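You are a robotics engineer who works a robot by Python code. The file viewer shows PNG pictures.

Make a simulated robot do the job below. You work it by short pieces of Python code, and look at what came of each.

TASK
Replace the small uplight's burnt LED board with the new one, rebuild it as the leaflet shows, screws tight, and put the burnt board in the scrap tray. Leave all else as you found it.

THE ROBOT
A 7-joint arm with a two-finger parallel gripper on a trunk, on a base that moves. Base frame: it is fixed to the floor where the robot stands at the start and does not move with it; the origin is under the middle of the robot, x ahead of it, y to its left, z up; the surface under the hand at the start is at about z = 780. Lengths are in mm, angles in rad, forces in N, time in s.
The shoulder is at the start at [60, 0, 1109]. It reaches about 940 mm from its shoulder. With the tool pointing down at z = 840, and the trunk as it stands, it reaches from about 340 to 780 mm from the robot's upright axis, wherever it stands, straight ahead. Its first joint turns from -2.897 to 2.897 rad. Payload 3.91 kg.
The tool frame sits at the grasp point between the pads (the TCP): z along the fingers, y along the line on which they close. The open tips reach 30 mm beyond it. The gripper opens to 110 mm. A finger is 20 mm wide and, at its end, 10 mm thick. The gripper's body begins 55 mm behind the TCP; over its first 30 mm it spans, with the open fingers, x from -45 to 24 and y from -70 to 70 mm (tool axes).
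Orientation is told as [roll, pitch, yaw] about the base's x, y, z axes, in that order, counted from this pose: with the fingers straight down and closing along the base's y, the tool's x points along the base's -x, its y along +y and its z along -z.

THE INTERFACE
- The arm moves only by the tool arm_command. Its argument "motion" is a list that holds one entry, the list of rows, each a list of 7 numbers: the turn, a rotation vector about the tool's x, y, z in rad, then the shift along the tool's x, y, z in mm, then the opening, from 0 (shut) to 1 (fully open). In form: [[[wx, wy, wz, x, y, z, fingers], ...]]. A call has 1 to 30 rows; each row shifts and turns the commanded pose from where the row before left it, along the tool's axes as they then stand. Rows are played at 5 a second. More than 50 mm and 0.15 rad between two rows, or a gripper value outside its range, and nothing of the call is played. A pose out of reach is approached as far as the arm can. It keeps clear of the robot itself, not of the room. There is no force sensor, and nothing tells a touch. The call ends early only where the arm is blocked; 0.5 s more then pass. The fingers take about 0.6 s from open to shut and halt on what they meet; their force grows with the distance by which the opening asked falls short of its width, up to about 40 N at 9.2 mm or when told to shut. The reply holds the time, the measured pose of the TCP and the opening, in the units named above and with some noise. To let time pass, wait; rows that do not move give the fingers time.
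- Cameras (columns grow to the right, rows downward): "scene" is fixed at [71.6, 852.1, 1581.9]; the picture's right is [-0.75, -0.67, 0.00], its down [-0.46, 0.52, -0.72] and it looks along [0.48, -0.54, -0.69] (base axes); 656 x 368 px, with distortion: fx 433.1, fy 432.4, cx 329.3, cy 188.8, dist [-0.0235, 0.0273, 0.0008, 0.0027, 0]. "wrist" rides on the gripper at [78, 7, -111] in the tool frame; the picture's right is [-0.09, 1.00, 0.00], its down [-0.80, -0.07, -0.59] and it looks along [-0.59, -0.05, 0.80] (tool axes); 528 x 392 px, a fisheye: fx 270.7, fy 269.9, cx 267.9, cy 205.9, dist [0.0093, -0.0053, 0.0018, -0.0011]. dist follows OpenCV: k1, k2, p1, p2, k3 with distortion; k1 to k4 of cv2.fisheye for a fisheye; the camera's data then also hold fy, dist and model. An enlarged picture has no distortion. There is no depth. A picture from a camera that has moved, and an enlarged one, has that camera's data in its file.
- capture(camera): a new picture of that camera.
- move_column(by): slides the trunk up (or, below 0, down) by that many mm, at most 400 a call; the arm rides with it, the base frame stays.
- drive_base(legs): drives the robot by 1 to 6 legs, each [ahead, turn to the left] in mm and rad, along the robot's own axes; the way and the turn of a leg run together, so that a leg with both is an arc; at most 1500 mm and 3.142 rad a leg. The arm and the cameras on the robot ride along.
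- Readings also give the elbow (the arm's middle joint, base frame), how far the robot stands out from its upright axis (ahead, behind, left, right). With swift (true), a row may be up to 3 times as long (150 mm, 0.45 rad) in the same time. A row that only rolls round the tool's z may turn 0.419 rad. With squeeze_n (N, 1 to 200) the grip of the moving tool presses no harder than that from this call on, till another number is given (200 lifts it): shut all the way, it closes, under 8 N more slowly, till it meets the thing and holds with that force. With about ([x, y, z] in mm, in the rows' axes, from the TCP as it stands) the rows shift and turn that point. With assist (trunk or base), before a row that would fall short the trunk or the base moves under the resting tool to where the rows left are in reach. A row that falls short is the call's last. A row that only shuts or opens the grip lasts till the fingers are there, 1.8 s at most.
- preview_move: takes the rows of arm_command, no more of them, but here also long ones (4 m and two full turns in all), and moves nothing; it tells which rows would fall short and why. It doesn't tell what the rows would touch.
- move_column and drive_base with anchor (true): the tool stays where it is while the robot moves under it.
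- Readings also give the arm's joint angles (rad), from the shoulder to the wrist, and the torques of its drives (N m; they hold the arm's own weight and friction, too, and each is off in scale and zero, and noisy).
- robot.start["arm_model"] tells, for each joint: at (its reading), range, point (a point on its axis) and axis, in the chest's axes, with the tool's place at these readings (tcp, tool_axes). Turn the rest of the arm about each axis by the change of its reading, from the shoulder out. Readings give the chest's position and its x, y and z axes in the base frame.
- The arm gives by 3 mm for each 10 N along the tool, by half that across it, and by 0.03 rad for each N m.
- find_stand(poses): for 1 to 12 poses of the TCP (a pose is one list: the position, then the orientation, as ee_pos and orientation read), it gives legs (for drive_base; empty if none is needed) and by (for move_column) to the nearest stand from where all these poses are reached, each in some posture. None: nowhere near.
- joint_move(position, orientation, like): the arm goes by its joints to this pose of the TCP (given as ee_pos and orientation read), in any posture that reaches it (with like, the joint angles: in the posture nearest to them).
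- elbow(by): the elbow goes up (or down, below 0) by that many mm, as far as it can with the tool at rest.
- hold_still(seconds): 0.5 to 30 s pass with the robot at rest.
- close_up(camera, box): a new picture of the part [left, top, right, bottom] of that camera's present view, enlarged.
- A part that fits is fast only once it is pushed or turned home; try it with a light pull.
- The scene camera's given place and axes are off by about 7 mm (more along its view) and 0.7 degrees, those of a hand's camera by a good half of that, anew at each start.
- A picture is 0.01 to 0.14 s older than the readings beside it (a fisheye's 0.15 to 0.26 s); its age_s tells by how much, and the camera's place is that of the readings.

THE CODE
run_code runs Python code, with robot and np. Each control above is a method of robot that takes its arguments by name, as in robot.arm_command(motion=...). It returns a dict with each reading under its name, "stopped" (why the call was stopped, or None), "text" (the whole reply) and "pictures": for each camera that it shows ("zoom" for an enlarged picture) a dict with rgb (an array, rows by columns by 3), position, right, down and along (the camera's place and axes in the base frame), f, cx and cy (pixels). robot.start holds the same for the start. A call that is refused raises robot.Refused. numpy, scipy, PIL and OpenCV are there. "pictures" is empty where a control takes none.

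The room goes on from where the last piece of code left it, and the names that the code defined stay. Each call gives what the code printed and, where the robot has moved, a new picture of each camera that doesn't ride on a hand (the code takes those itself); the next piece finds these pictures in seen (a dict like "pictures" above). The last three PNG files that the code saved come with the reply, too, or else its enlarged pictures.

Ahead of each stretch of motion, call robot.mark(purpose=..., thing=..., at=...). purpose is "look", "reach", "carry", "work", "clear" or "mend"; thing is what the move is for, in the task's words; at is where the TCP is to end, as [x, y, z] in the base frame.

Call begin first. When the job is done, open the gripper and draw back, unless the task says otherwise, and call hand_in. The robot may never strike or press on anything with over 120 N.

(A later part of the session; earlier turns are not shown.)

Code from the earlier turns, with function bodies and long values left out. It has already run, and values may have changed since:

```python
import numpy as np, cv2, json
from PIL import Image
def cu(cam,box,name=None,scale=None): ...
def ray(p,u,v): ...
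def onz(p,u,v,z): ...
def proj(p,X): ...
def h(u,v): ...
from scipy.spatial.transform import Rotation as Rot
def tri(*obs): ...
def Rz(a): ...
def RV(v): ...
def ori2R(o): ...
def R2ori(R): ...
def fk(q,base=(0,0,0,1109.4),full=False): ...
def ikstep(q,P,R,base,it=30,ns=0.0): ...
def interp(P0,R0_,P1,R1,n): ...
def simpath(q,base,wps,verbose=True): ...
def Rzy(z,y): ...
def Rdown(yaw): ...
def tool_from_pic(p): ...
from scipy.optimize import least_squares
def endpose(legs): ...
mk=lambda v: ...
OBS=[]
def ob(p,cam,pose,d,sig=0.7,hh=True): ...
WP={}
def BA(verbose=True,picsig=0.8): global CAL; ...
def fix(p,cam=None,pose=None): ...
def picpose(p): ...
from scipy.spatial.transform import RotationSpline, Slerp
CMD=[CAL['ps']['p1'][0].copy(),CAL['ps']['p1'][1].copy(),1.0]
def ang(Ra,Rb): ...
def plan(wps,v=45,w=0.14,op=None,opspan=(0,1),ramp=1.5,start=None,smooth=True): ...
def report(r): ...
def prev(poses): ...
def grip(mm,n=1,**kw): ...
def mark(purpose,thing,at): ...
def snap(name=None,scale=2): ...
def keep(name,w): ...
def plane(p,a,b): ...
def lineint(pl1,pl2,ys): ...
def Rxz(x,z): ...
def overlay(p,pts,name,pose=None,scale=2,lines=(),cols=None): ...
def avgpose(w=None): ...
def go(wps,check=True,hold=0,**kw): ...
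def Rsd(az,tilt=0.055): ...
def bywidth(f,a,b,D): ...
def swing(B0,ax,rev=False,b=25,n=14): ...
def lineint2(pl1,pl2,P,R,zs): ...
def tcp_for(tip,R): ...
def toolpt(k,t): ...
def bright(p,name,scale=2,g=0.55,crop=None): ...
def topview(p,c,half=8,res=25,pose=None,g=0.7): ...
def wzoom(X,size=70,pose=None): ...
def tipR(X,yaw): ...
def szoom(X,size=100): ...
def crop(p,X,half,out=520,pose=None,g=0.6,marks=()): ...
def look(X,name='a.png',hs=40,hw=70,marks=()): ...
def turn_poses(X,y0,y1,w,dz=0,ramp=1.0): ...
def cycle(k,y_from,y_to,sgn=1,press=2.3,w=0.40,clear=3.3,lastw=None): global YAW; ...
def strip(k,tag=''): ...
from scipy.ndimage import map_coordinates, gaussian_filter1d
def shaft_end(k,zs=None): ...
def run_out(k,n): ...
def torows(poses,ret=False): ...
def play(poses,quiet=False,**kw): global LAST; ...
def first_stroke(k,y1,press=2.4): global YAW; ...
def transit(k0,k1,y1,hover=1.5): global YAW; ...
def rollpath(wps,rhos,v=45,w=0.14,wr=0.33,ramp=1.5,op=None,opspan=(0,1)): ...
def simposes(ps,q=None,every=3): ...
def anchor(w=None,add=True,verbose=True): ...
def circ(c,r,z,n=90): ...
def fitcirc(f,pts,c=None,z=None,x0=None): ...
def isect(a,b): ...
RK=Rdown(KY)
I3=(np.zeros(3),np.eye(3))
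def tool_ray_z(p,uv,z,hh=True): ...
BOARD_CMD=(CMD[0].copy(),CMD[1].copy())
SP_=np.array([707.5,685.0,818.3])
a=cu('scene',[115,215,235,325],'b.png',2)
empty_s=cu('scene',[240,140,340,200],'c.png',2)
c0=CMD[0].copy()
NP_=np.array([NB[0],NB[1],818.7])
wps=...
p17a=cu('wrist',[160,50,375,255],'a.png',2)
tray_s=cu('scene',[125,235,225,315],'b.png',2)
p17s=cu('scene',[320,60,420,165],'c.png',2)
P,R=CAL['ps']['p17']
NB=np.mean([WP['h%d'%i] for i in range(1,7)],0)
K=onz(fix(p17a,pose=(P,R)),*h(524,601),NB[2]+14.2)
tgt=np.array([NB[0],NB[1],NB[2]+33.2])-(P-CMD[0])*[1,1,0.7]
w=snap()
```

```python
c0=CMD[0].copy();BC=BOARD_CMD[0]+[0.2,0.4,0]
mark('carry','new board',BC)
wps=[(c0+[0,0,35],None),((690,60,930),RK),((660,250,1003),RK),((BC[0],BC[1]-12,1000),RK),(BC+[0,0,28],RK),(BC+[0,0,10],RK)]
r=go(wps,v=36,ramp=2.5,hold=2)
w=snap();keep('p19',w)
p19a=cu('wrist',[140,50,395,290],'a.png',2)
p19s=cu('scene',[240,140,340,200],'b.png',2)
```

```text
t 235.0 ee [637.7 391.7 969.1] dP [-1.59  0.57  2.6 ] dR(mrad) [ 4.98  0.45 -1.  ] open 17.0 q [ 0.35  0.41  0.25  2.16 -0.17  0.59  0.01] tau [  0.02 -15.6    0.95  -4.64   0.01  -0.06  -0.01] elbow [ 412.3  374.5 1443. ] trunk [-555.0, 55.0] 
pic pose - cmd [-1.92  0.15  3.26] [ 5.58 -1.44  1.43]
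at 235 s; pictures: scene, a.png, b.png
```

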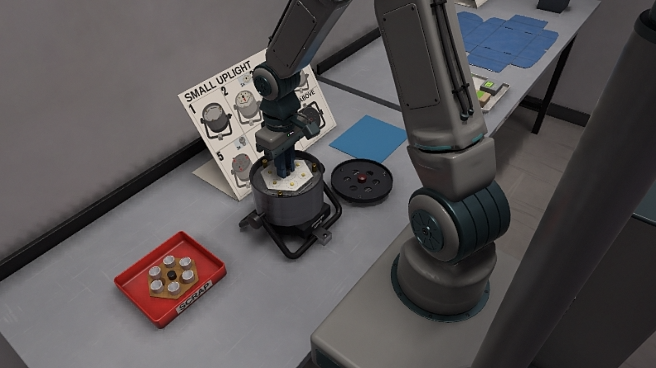

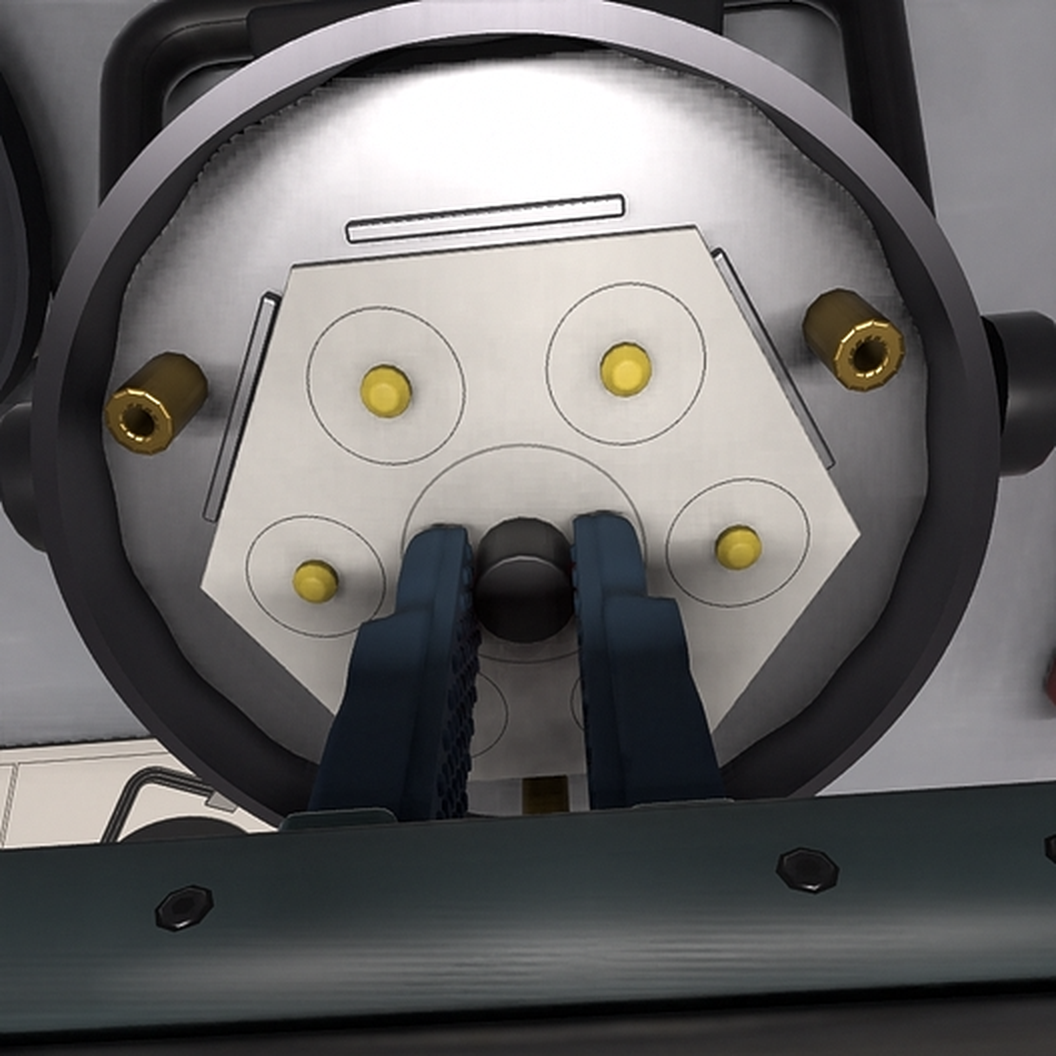

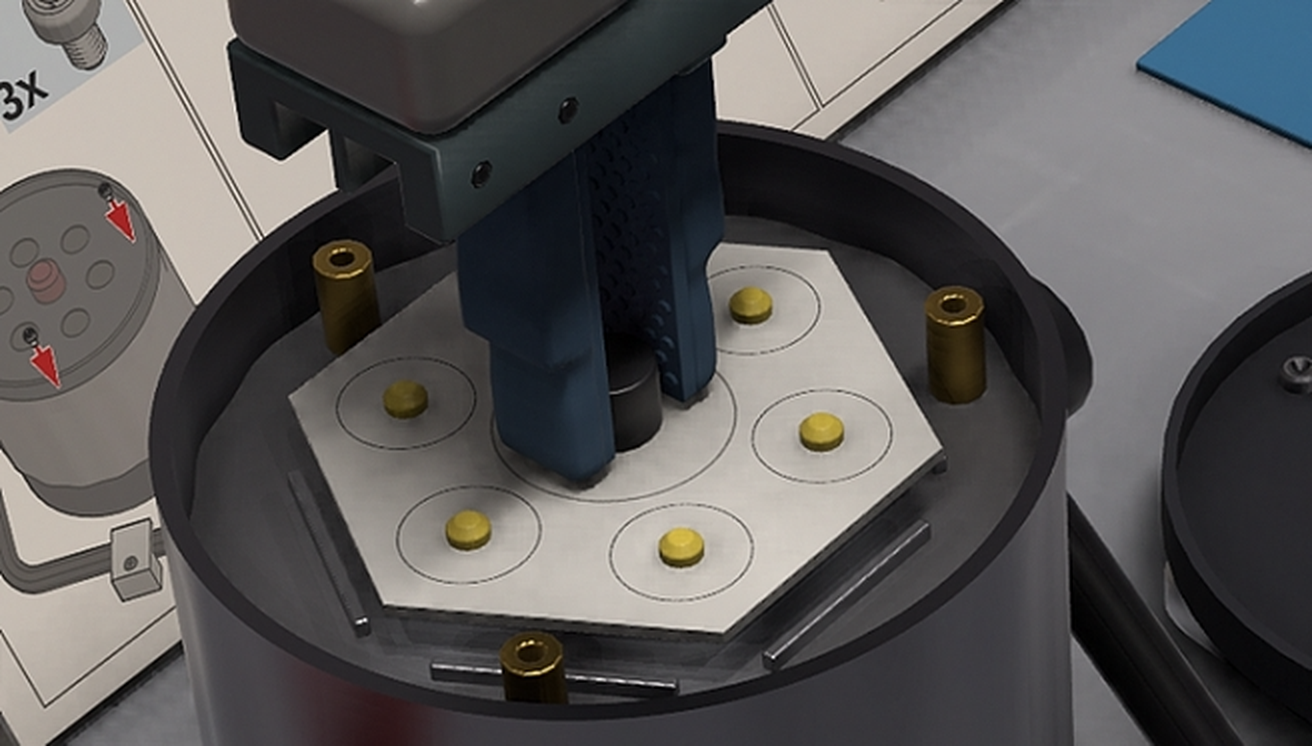

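```python
ob(p19a,'w','p19',dict(pR=(139,421),pL=(869,355),n1=(292,267),n2=(697,228),n3=(861,533),n4=(201,585)),0.8)
ob(p19s,'s',None,dict(n1=(941,448),n2=(724,633),n3=(384,604),n4=(828,250)),1.0)
ob(p19s,'s','p19',{'T_a+':(481,175),'T_b+':(569,110)},0.7)
BA(False);P,R=CAL['ps']['p19'];print('true-cmd',P-CMD[0],1000*Rot.from_matrix(R@CMD[1].T).as_rotvec())
D=np.array([WP['n%d'%i]-WP['b%d'%i] for i in range(1,5)]);print(D,D.mean(0))
print(np.degrees(np.arctan2(*(WP['n3']-WP['n4'])[1::-1])),np.degrees(np.arctan2(*(WP['b3']-WP['b4'])[1::-1])))
print('centres',(WP['n3']+WP['n4'])/2,(WP['b3']+WP['b4'])/2,np.mean([WP['p'+k] for k in 'RLB'],0))
print('p15',CAL['ps']['p15'][0]-BOARD_CMD[0])
```

```text
true-cmd [-0.71  0.69  2.54] [ 5.45 -1.02  0.72]
[[-0.91  1.   12.97]
 [-0.94  1.16 13.14]
 [-1.67  0.86 13.48]
 [-2.64  1.88 14.18]] [-1.54  1.23 13.44]
94.74708831315853 95.16672991931158
centres [637.54 392.18 937.  ] [639.69 390.81 923.17] [639.16 390.82 940.42]
p15 [-0.3   0.87  0.56]
at 235 s; pictures: none, as the robot has not moved
```

```python
c0=CMD[0].copy();Rn=RV([-0.003,0,0.002])@CMD[1]
r=go([(c0+[1.1,-1.2,-6],Rn),(c0+[1.0,-1.2,-13.6],Rn)],v=4,ramp=0.8,hold=2)
w=snap();keep('p20',w)
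p20a=cu('wrist',[140,50,395,290],'a.png',2)
p20s=cu('scene',[240,140,340,200],'b.png',2)
```

```text
t 236.5 ee [639.7 390.7 956.9] dP [-0.59  0.77  4.  ] dR(mrad) [ 0.38 -4.26 -1.  ] open 17.2 q [ 0.33  0.43  0.23  2.16 -0.19  0.56  0.02] tau [  0.6  -11.48  -0.24  -1.9   -0.17   0.13   0.02] elbow [ 424.6  374.1 1442.3] trunk [-555.0, 55.0] 
pic pose - cmd [0.17 0.19 5.57] [ 0.93 -5.62 -1.11]
at 237 s; pictures: scene, a.png, b.png
```

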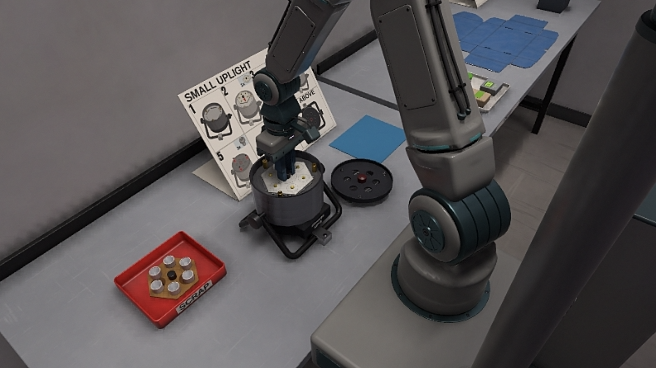

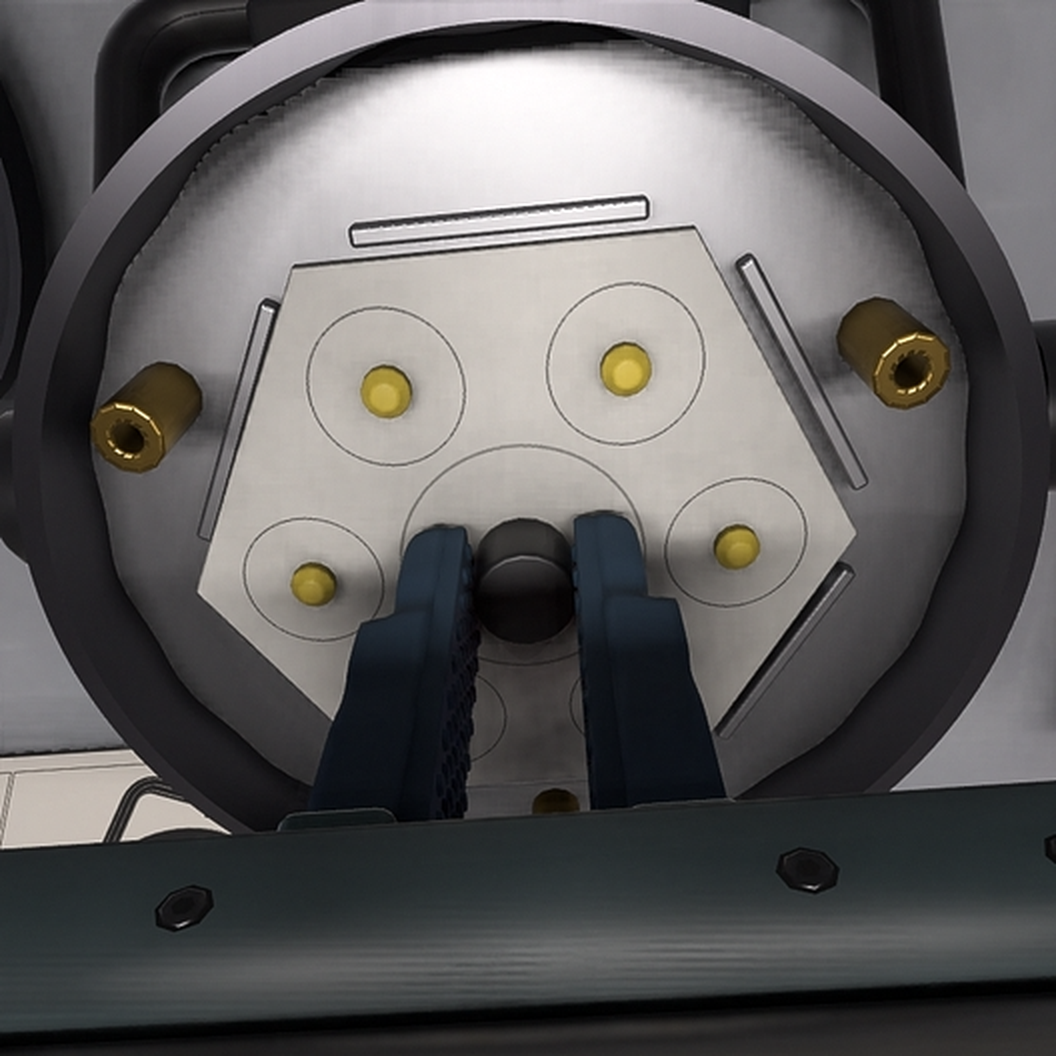

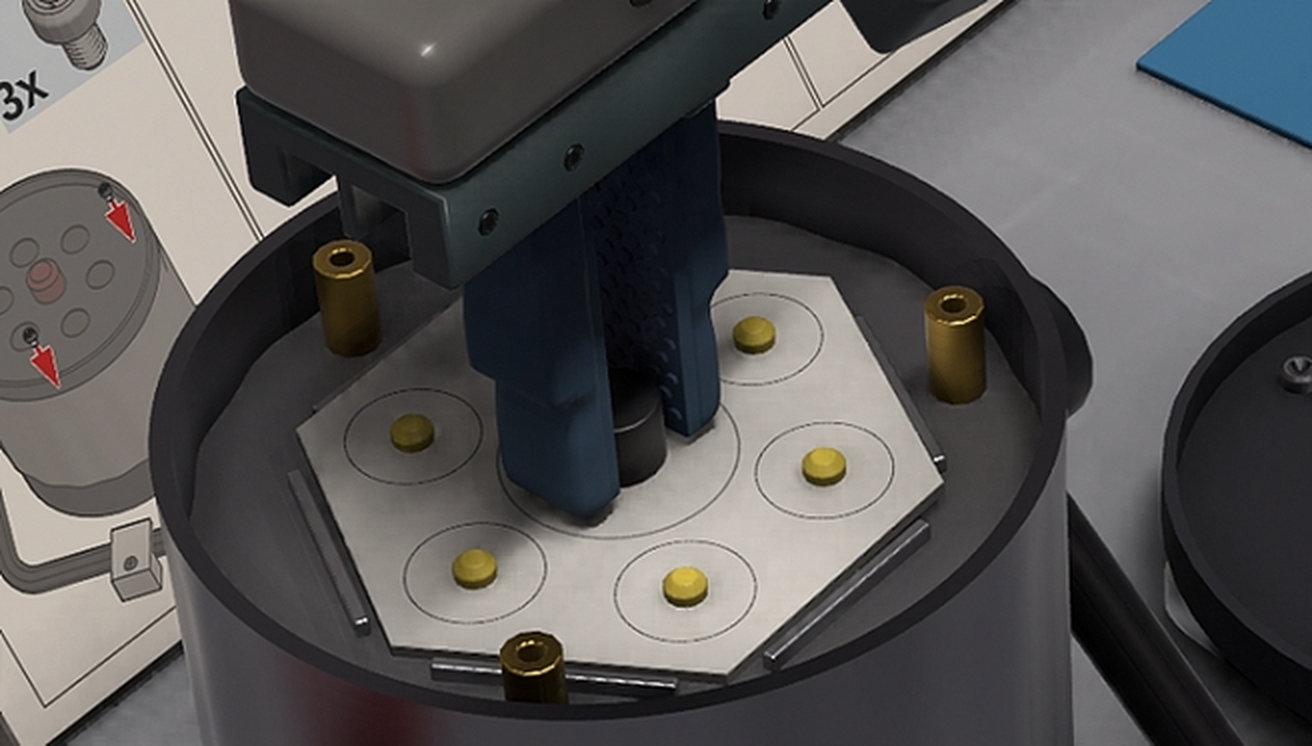

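```python
OBS[:]=[o for o in OBS if o[3]!='n4'];WP.pop('n4')
ob(p20a,'w','p20',dict(pR=(128,437),pL=(911,371),o1=(293,266),o2=(695,226),o3=(858,533),o4=(197,590)),0.8)
ob(p20s,'s',None,dict(o1=(943,481),o2=(730,672),o3=(392,647),o4=(832,276)),1.0)
ob(p20s,'s','p20',{'T_a+':(489,221),'T_b+':(574,157)},0.7)
BA(False);P,R=CAL['ps']['p20'];print('true-cmd',P-CMD[0],1000*Rot.from_matrix(R@CMD[1].T).as_rotvec())
D=np.array([WP['o%d'%i]-WP['b%d'%i] for i in range(1,5)]);print(D,D.mean(0))
f=fix(empty_s)
RB=[((566,270),(786,286)),((857,320),(939,457)),((925,524),(770,657)),((674,683),(436,664)),((362,621),(294,474)),((318,411),(478,292))]
for z in (923,924):
    Q=np.array([[onz(f,*h(*p),z) for p in rb] for rb in RB]);c=Q.reshape(-1,3).mean(0);print(z,c,np.linalg.norm(Q.mean(1)-c,axis=1),np.degrees(np.arctan2(*(Q.mean(1)-c).T[1::-1])))
```

```text
true-cmd [-0.21  0.07  5.18] [ 0.67 -4.99 -1.02]
[[ 0.44 -0.69  3.12]
 [ 0.64 -1.11  1.02]
 [ 0.8  -1.12  0.24]
 [-0.86 -0.46  5.42]] [ 0.25 -0.85  2.45]
923 [640.11 390.32 923.  ] [53.74 54.45 54.53 54.22 54.5  54.25] [ -55.11 -114.52 -174.8   125.05   64.72    5.18]
924 [639.24 391.03 924.  ] [53.66 54.37 54.44 54.14 54.42 54.17] [ -55.11 -114.52 -174.8   125.05   64.72    5.18]
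at 237 s; pictures: none, as the robot has not moved
```

```python
c0=CMD[0].copy()
mark('work','new board',c0+[-0.7,1.7,2])
r=play([(c0+np.array(d),CMD[1],0) for d in ([0,0.2,2.5],[-0.4,1.0,3.5],[-0.8,1.9,3.3],[-0.8,1.9,2.0],[-0.8,1.8,1.2],[-0.8,1.8,1.2],[-0.8,1.8,1.2])])
w=snap();keep('p21',w)
p21a=cu('wrist',[140,50,395,290],'a.png',2)
p21s=cu('scene',[240,140,340,200],'b.png',2)
```

```text
t 238.0 ee [639.  393.2 956.2] dP [-0.49  1.47  2.1 ] dR(mrad) [ 3.37 -3.98 -0.99] open 17.3 q [ 0.33  0.44  0.24  2.17 -0.19  0.55  0.03] tau [ -1.32 -13.45   1.28  -2.92   0.08   0.09   0.09] elbow [ 421.8  370.6 1436. ] trunk [-555.0, 55.0] 
pic pose - cmd [-0.62 -0.7   2.06] [ 1.95 -2.29 -2.58]
at 238 s; pictures: scene, a.png, b.png
```

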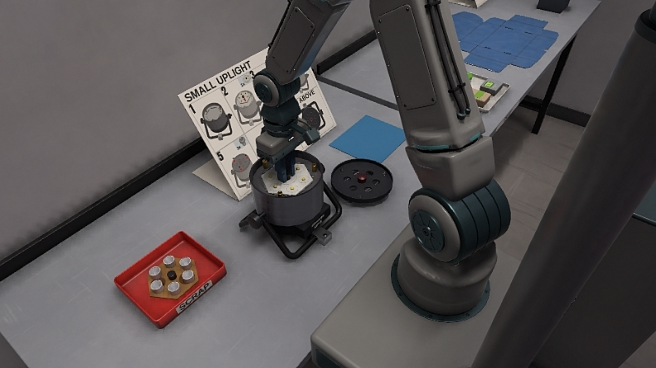

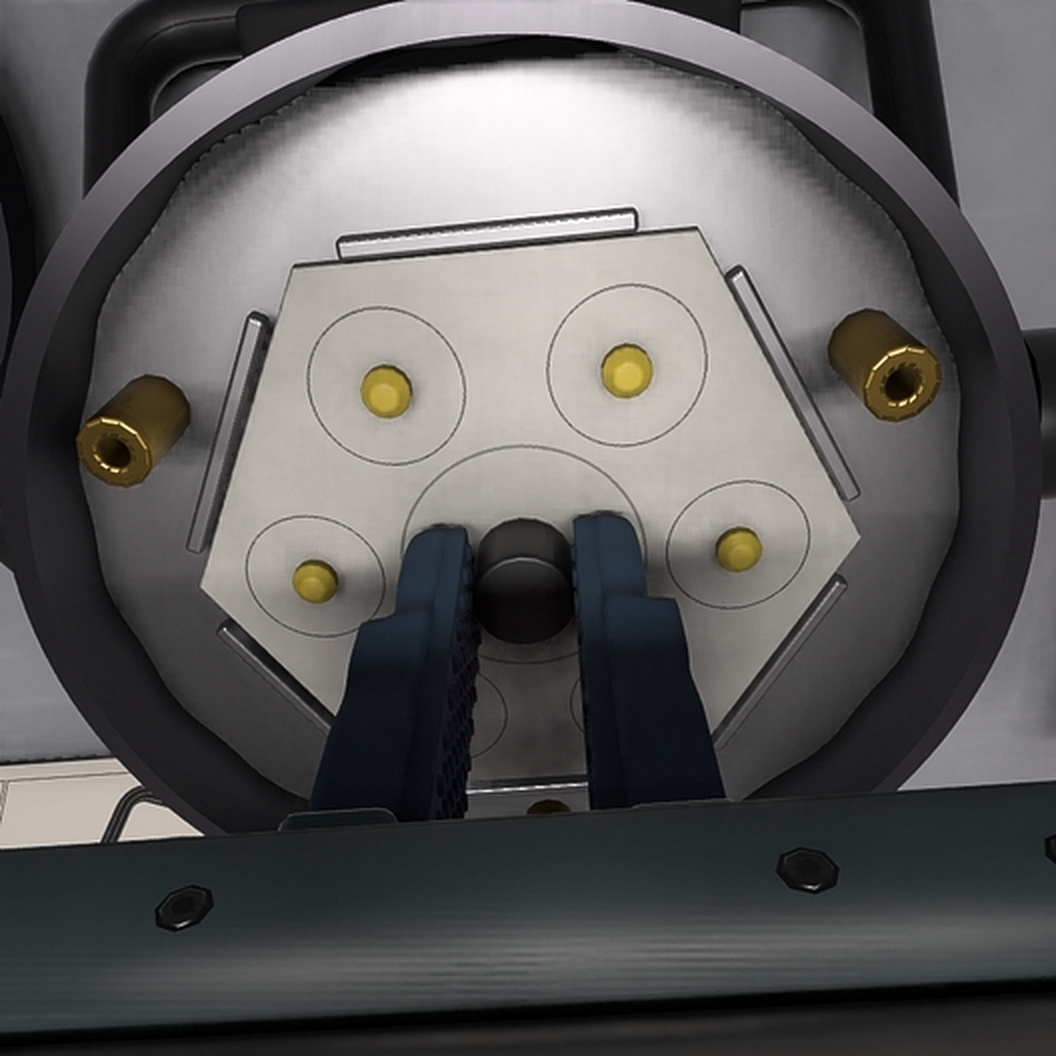

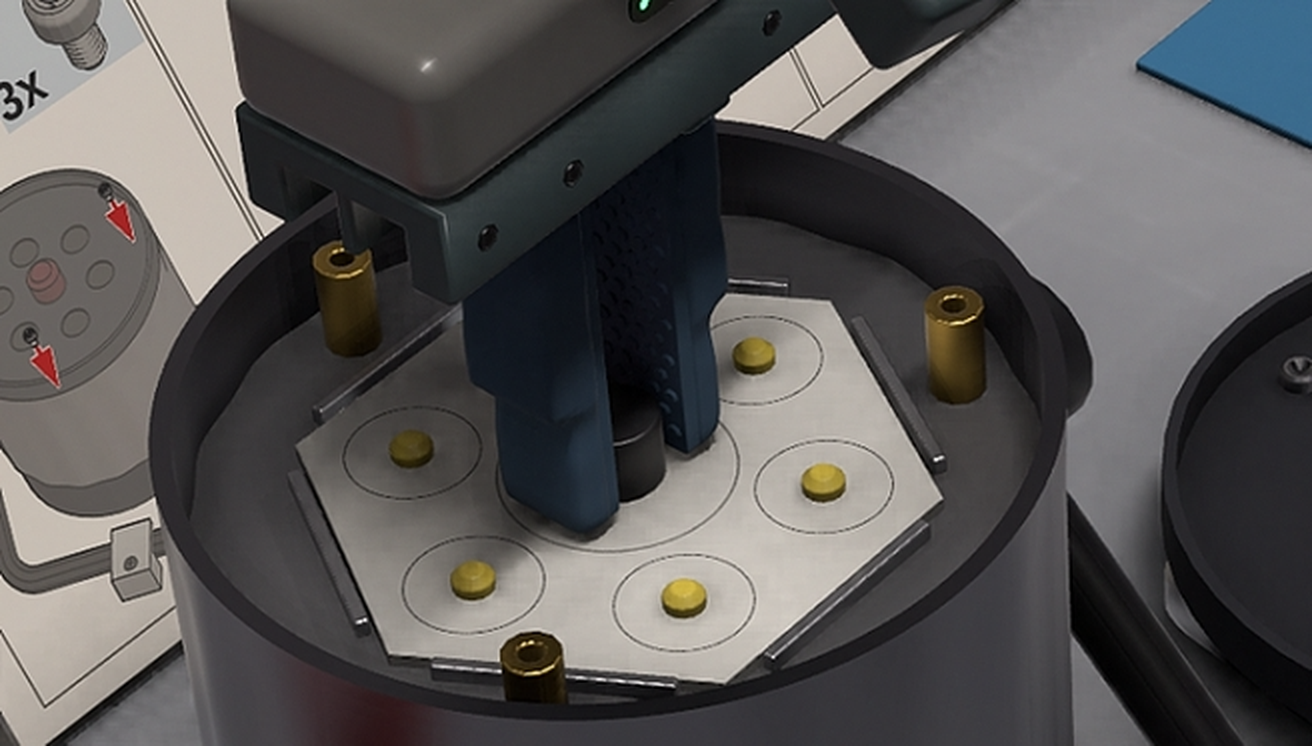

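```python
from scipy.ndimage import gaussian_filter
def prep(p): 
    g=np.log(p['rgb'].astype(float).mean(2)+12);return gaussian_filter(g,0.5)
def campose(p,tool=None):
    if tool is None: return CAL['sp'],CAL['sR']
    return tool[0]+tool[1]@CAL['mp'],tool[1]@CAL['mR']
def pj(p,cam,X):
    v=(X-cam[0])@cam[1];return np.c_[p['f']*v[:,0]/v[:,2]+p['cx'],p['f']*v[:,1]/v[:,2]+p['cy']]
TH=np.linspace(0,2*np.pi,72,endpoint=False);UC=np.c_[np.cos(TH),np.sin(TH),0*TH]
def samp(g,uv): return map_coordinates(g,[uv[...,1],uv[...,0]],order=1,mode='nearest')
def ringpts(p,g,cam,c,r,pol,dl,win,Rr=np.eye(3),thr=0.03):
    """search ridge (pol=+1 bright,-1 dark; 2/-2 step up/down outward) round a circle; returns found pixels"""
    U=UC@Rr.T;ds=np.arange(-win,win+1e-6,0.05)
    def I(off): return samp(g,pj(p,cam,(c+U[:,None,:]*(r+ds+off)[None,:,None]).reshape(-1,3))).reshape(len(U),-1)
    if abs(pol)==1: a,b,m=I(-dl),I(dl),I(0);sc=np.minimum(pol*(m-a),pol*(m-b))*0.6+0.4*pol*(m-(a+b)/2)
    else: sc=pol/2*(I(dl)-I(-dl))
    j=sc.argmax(1);ok=(sc.max(1)>thr)&(j>0)&(j<len(ds)-1)
    uv=pj(p,cam,c+U*(r+ds[j])[:,None]);H_,W_=g.shape
    ok&=(uv[:,0]>2)&(uv[:,0]<W_-3)&(uv[:,1]>2)&(uv[:,1]<H_-3)
    return uv[ok]
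def ringres(p,cam,uv,c,r,Rr=np.eye(3)):
    d=np.c_[(uv[:,0]-p['cx'])/p['f'],(uv[:,1]-p['cy'])/p['f'],np.ones(len(uv))]@cam[1].T
    n=Rr[:,2];X=cam[0]+d*(((c-cam[0])@n)/(d@n))[:,None];return np.linalg.norm(X-c,axis=1)-r
def fitrings(model,x0,sig,wins=(2.5,1.2,0.6,0.4),show=None):
    """model(x)-> list of (pic,cam,centre,r,pol,dl[,R]); sig: prior sigmas"""
    x=np.array(x0,float);G={}
    for win in wins:
        M=model(x);PT_=[]
        for m in M:
            if id(m[0]) not in G: G[id(m[0])]=prep(m[0])
            PT_.append(ringpts(m[0],G[id(m[0])],*m[1:6],win,*m[6:]))
        def res(y): return np.concatenate([ringres(m[0],m[1],uv,m[2],m[3],*m[6:])/0.12 for m,uv in zip(model(y),PT_)]+[(y-x0)/np.array(sig)])
        x=least_squares(res,x,loss='cauchy',f_scale=max(1,win*2.0)).x
    M=model(x);inl=[int((np.abs(ringres(m[0],m[1],uv,m[2],m[3],*m[6:]))<0.2).sum()) for m,uv in zip(M,PT_)]
    if show:
        ims={}
        for m in M:
            if id(m[0]) not in ims: ims[id(m[0])]=cv2.resize((255*(m[0]['rgb']/255.)**.7).astype(np.uint8),None,fx=1.5,fy=1.5,interpolation=cv2.INTER_CUBIC)
            U=UC@(m[6].T if len(m)>6 else np.eye(3))
            for u,v in pj(m[0],m[1],m[2]+U[::2]*m[3]): cv2.circle(ims[id(m[0])],(int(round(((u+.5)*1.5-.5)*16)),int(round(((v+.5)*1.5-.5)*16))),14,(255,0,255),-1,cv2.LINE_AA,4)
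        L=list(ims.values());H_=max(i.shape[0] for i in L);Image.fromarray(np.hstack([np.pad(i,((0,H_-i.shape[0]),(0,0),(0,0))) for i in L])).save(show)
    return x,inl
def leds(c,a,r=38.): return np.array([[c[0]+r*np.cos(a+k*np.pi/3),c[1]+r*np.sin(a+k*np.pi/3),c[2]] for k in range(6)])
ob(p21a,'w','p21',dict(pR=(114,452),pL=(902,383)),0.8);ob(p21s,'s','p21',{'T_a+':(487,237),'T_b+':(573,172),'T_b-':(771,21)},0.7);BA(False)
T21=CAL['ps']['p21']
def model(x):
    L=leds(x[:3],x[3],x[5]);return [(p21a,campose(p21a,T21),c,x[4],-1,0.45) for c in L]+[(p21s,campose(p21s),c,x[4],-1,0.7) for c in L]
x,inl=fitrings(model,[639.0,391.3,923.2,np.radians(35.2),12.6,38],[3,3,3,.05,1,1],show='a.png');print(x,np.degrees(x[3]),inl)
NBX=x.copy()
def model(x): return [(tray_s,campose(tray_s),c,x[4],1,1.0) for c in leds(x[:3],x[3])]
x,inl=fitrings(model,[708.4,686.2,804,np.radians(35.2),11.6],[3,3,.3,.05,1],show='b.png');print(x,np.degrees(x[3]),inl);TRX=x.copy()
```

```text
[638.97 391.43 923.91   0.61  12.46  38.14] 34.76138457420692 [14, 67, 72, 72, 69, 25, 70, 71, 70, 63, 38, 2]
[706.43 686.25 804.69   0.61  11.34] 35.05816484349794 [71, 12, 72, 72, 24, 72]
at 238 s; pictures: a.png, b.png
```

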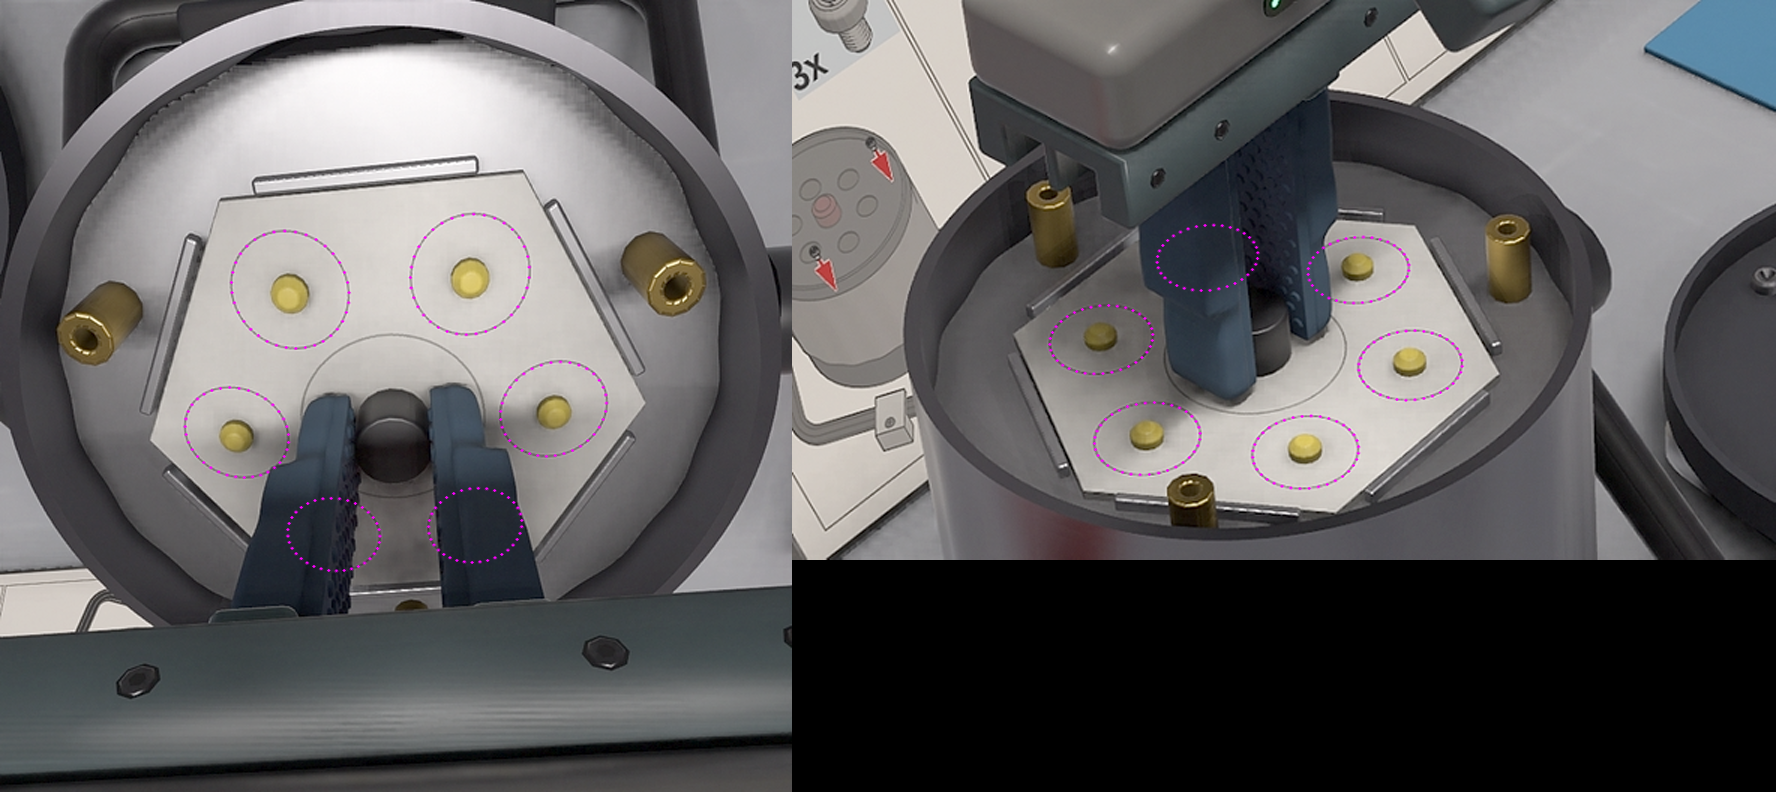

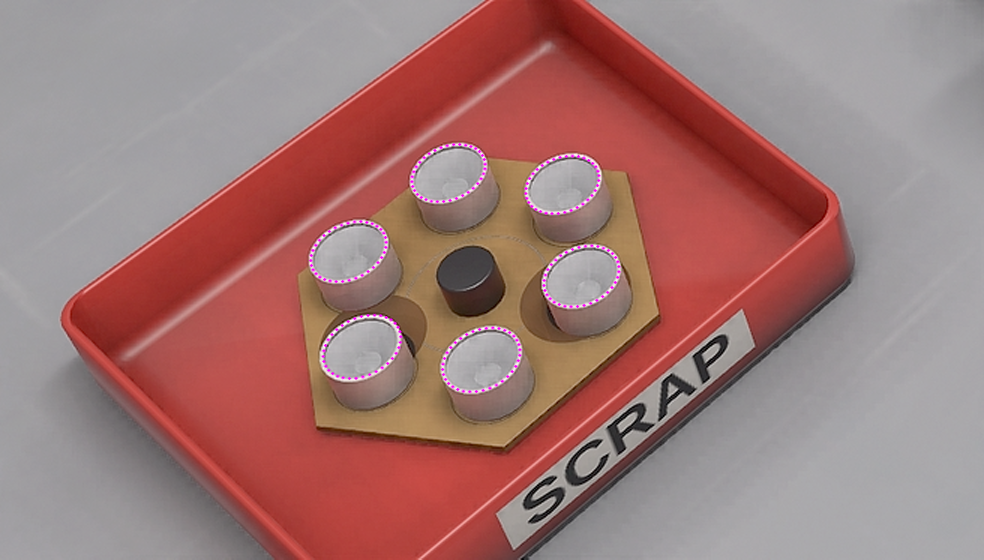

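```python
c0=CMD[0].copy()
mark('clear','new board',c0+[0,0,30])
r=play([(c0+[0.3,-0.3,1.5],CMD[1],0),(c0+[0.3,-0.3,2.0],CMD[1],21/110),(c0+[0.3,-0.3,2.5],CMD[1],27/110),(c0+[0.3,-0.3,3],CMD[1],27/110)],quiet=True)
LY={5:1.135,2:1.135,4:0.088,1:0.088,0:-0.959,3:-0.959}
TRC=np.array([707.3,686.2,803.8]);TRA=np.radians(35.06)
GZ=17.2   # TCP above the lens top at the grasp
def to_tray(k,hover,first=False):
    L=leds(TRC,TRA)[k];Rk=Rdown(LY[k]);T=L+[0,0,GZ];c0=CMD[0].copy();sl=Slerp([0,1],Rot.from_matrix([CMD[1],Rk]));Rm=lambda s:sl(s).as_matrix()
    mark('reach','lens',T)
    mid=(c0+T)/2
    wps=[(c0+[0,0,24],CMD[1]),(np.r_[(c0+(T-c0)*0.12)[:2],998],Rm(.15)),(np.r_[(c0+(T-c0)*0.55)[:2],990],Rm(.55)),(np.r_[(T+(c0-T)*0.04)[:2],895],Rk),(T+[0,0,max(hover,24)],Rk)]
    return T,Rk,wps
T,Rk,wps=to_tray(5,22)
r=go(wps,op=31,opspan=(.3,.7),hold=2)
w=snap();keep('p22',w);anchor(w)
p22a=cu('wrist',[130,40,405,270],'a.png',2)
nb_s=cu('scene',[240,140,340,200],'b.png',2)
```

```text
t 242.4 ee [740.7 669.7 846. ] dP [-1.06 -0.48  1.  ] dR(mrad) [-0.91  0.42 -3.  ] open 31.9 q [-0.12  0.98  0.41  1.56 -0.53  0.72 -0.29] tau [ -0.14 -22.57   2.85  -4.81  -0.07  -0.05   0.08] elbow [ 553.8  493.2 1293.1] trunk [-555.0, 55.0] 
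pic pose - cmd [-0.53  0.51  1.27] [-1.63 -0.05 -2.39]
anchor [-0.1  -0.    0.14  0.16 -0.05 -0.03] | residual now [-0.69 -0.01  0.94] [-1.63 -0.04 -2.88]
at 242 s; pictures: scene, a.png, b.png
```

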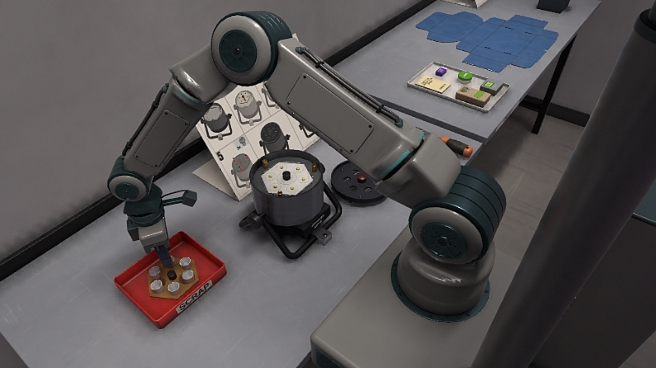

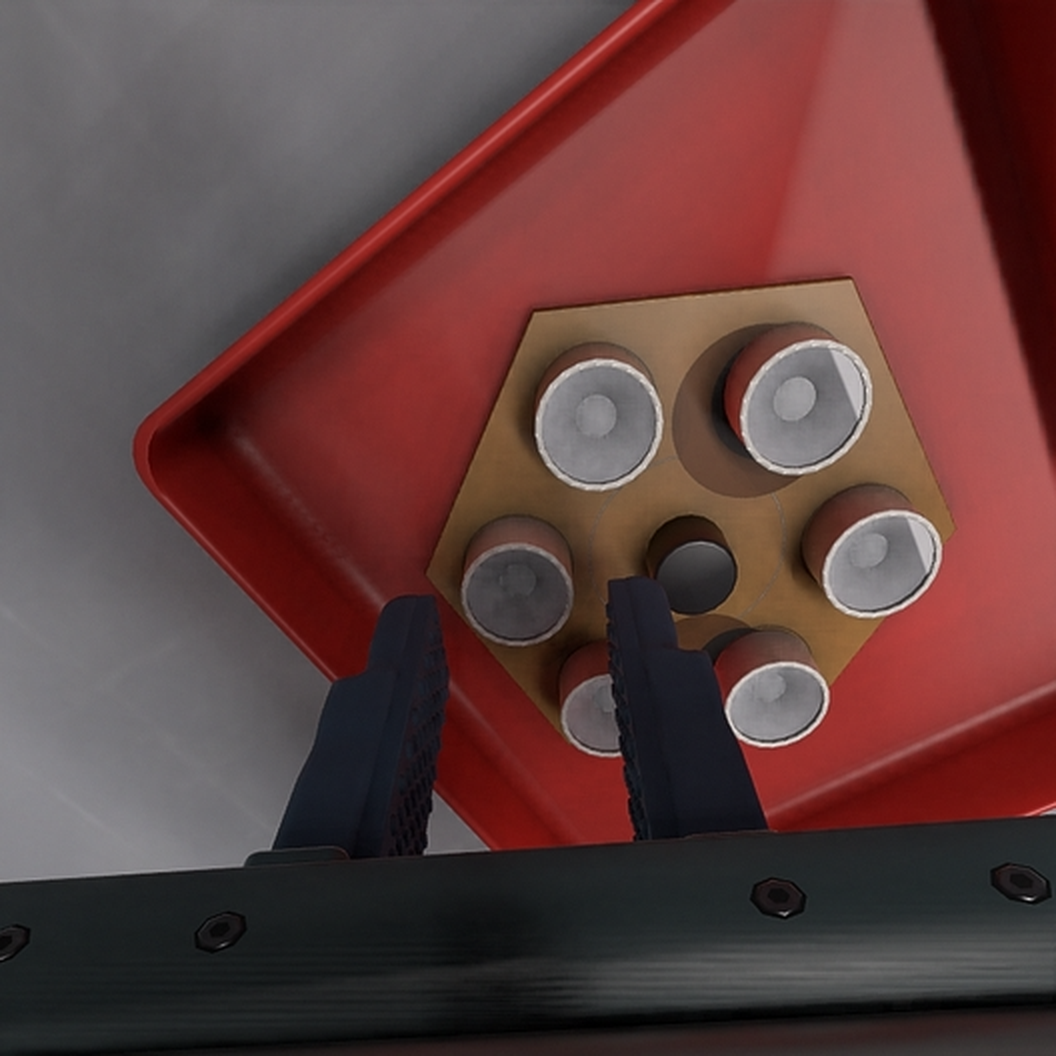

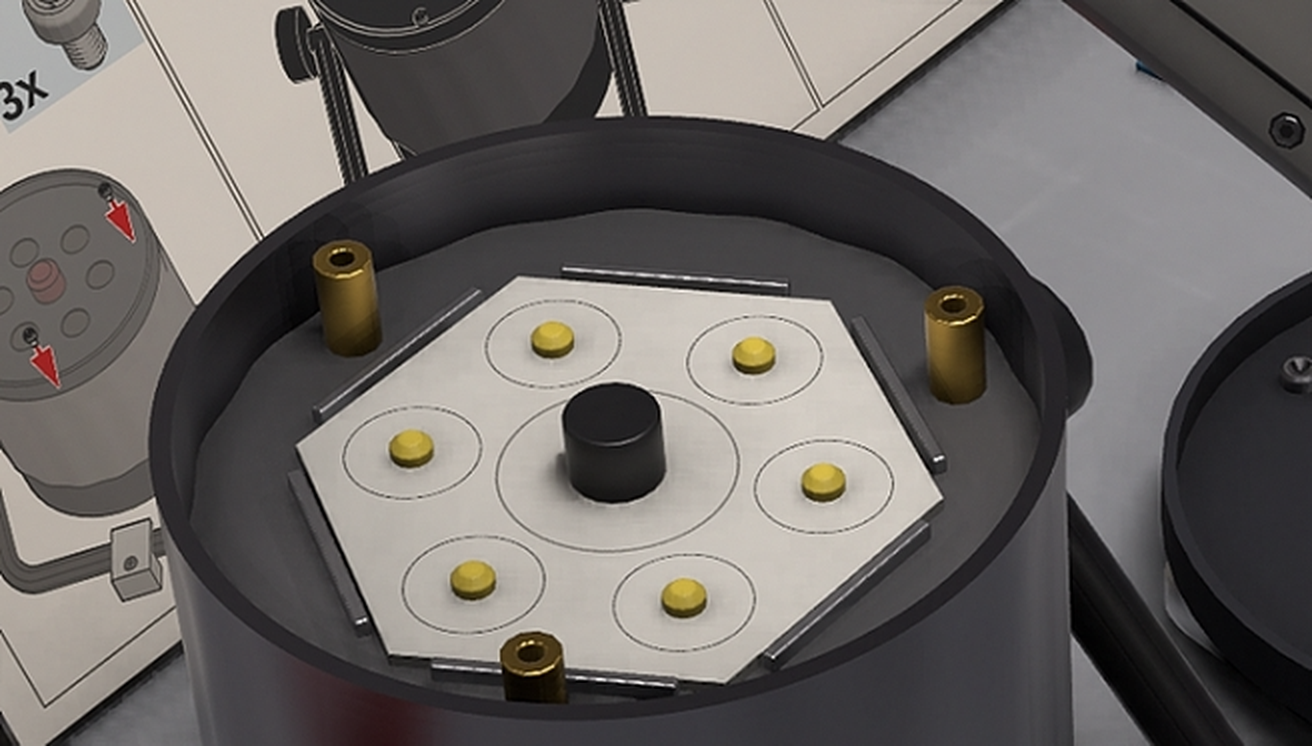

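```python
TP=avgpose(w)
def model(x): return [(p22a,campose(p22a,TP),c,11.38,1,0.9) for c in leds(x[:3],x[3])]
x,inl=fitrings(model,[*TRC,TRA],[3,3,3,.05],wins=(3,1.5,.8,.4),show='a.png');print(x,np.degrees(x[3]),inl)
TRC=x[:3].copy();TRA=x[3]
L=leds(TRC,TRA)[5];print('lens in tool',(L-TP[0])@TP[1],'err',TP[0]-CMD[0])
err=TP[0]-CMD[0]
r=go([(L+[0,0,GZ]-err*[1,1,0.8],None)],v=10,ramp=0.8,quiet=True)
r=grip(0,squeeze_n=10)
WB=[130,40,405,270]
def lens_in_hand(show=None,z0=GZ):
    a=cu('wrist',[205,110,330,235])
    def model(x): return [(a,campose(a,I3),x[:3],11.38,1,0.9)]
    x,inl=fitrings(model,[0,0,z0],[3,1,1.5],wins=(3,1.5,.8,.4),show=show);return x,inl,a
x,inl,a=lens_in_hand('b.png');print(x,inl)
```

```text
[707.93 684.88 802.52   0.61] 34.97487048525478 [36, 15, 70, 71, 28, 68]
lens in tool [ 0.61 -1.84 43.62] err [-0.69 -0.01  0.94]
t 244.7 ee [742.8 669.3 819.1] dP [-0.26  0.48  0.13] dR(mrad) [-1.27  0.2  -3.19] open 22.5 q [-0.13  1.03  0.39  1.54 -0.54  0.68 -0.28] tau [ -0.42 -22.61   2.78  -4.65  -0.05   0.07   0.05] elbow [ 565.4  497.3 1275.2] trunk [-555.0, 55.0] 
[-0.06 -0.03 16.23] [63]
at 245 s; pictures: scene, a.png, b.png
```

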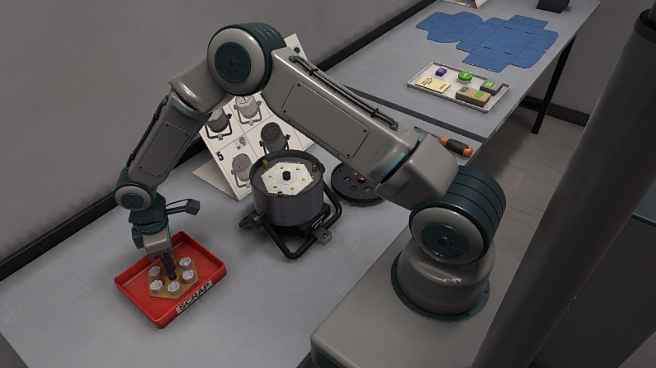

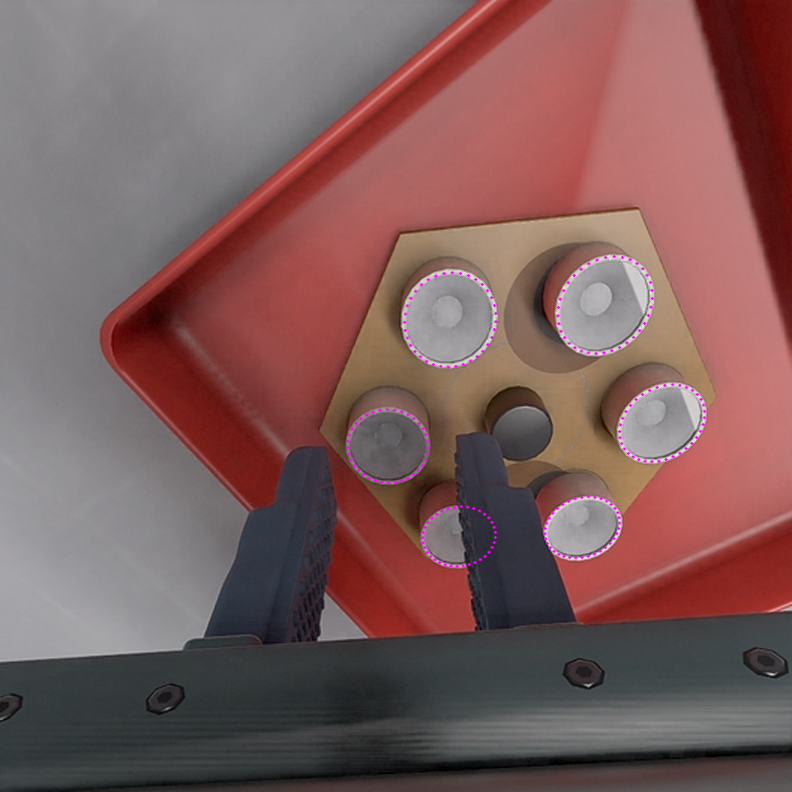

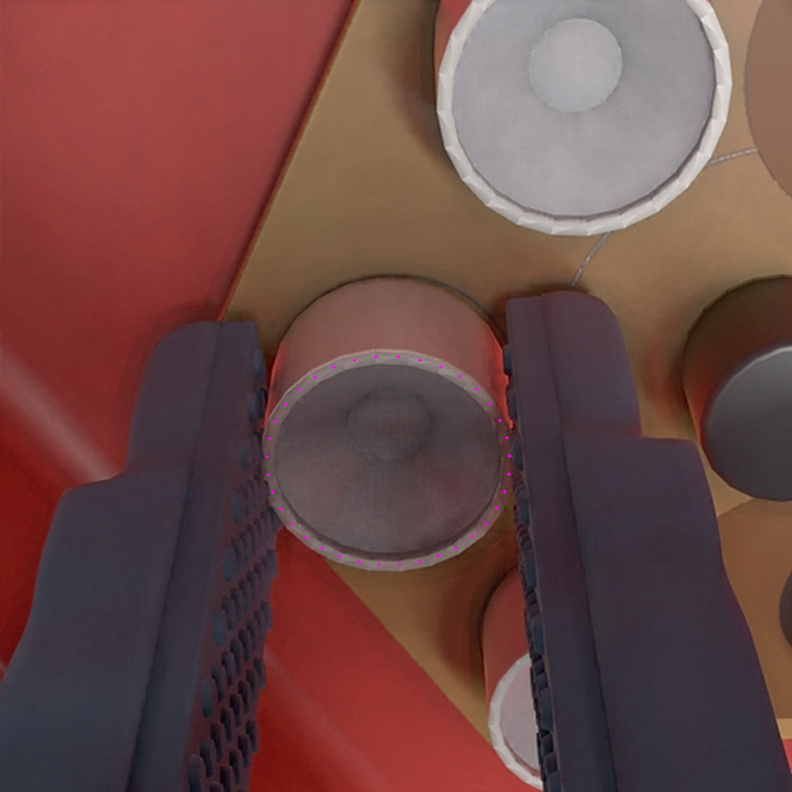

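```python
mark('carry','lens',leds(NBX[:3],NBX[3])[5]+[0,0,33])
r=go([(CMD[0]+[0,0,22],None)],v=7,ramp=0.8,hold=1)
a=cu('wrist',WB,'a.png',2);a=cu('scene',[125,235,225,315],'b.png',2)
```

```text
t 245.9 ee [743.  668.8 840.9] dP [-0.06 -0.02 -0.07] dR(mrad) [-1.27  0.2  -3.19] open 22.5 q [-0.12  0.99  0.4   1.55 -0.52  0.71 -0.29] tau [ -0.25 -22.85   3.18  -4.45  -0.03  -0.01   0.07] elbow [ 558.7  492.  1290. ] trunk [-555.0, 55.0]
at 246 s; pictures: scene, a.png, b.png
```

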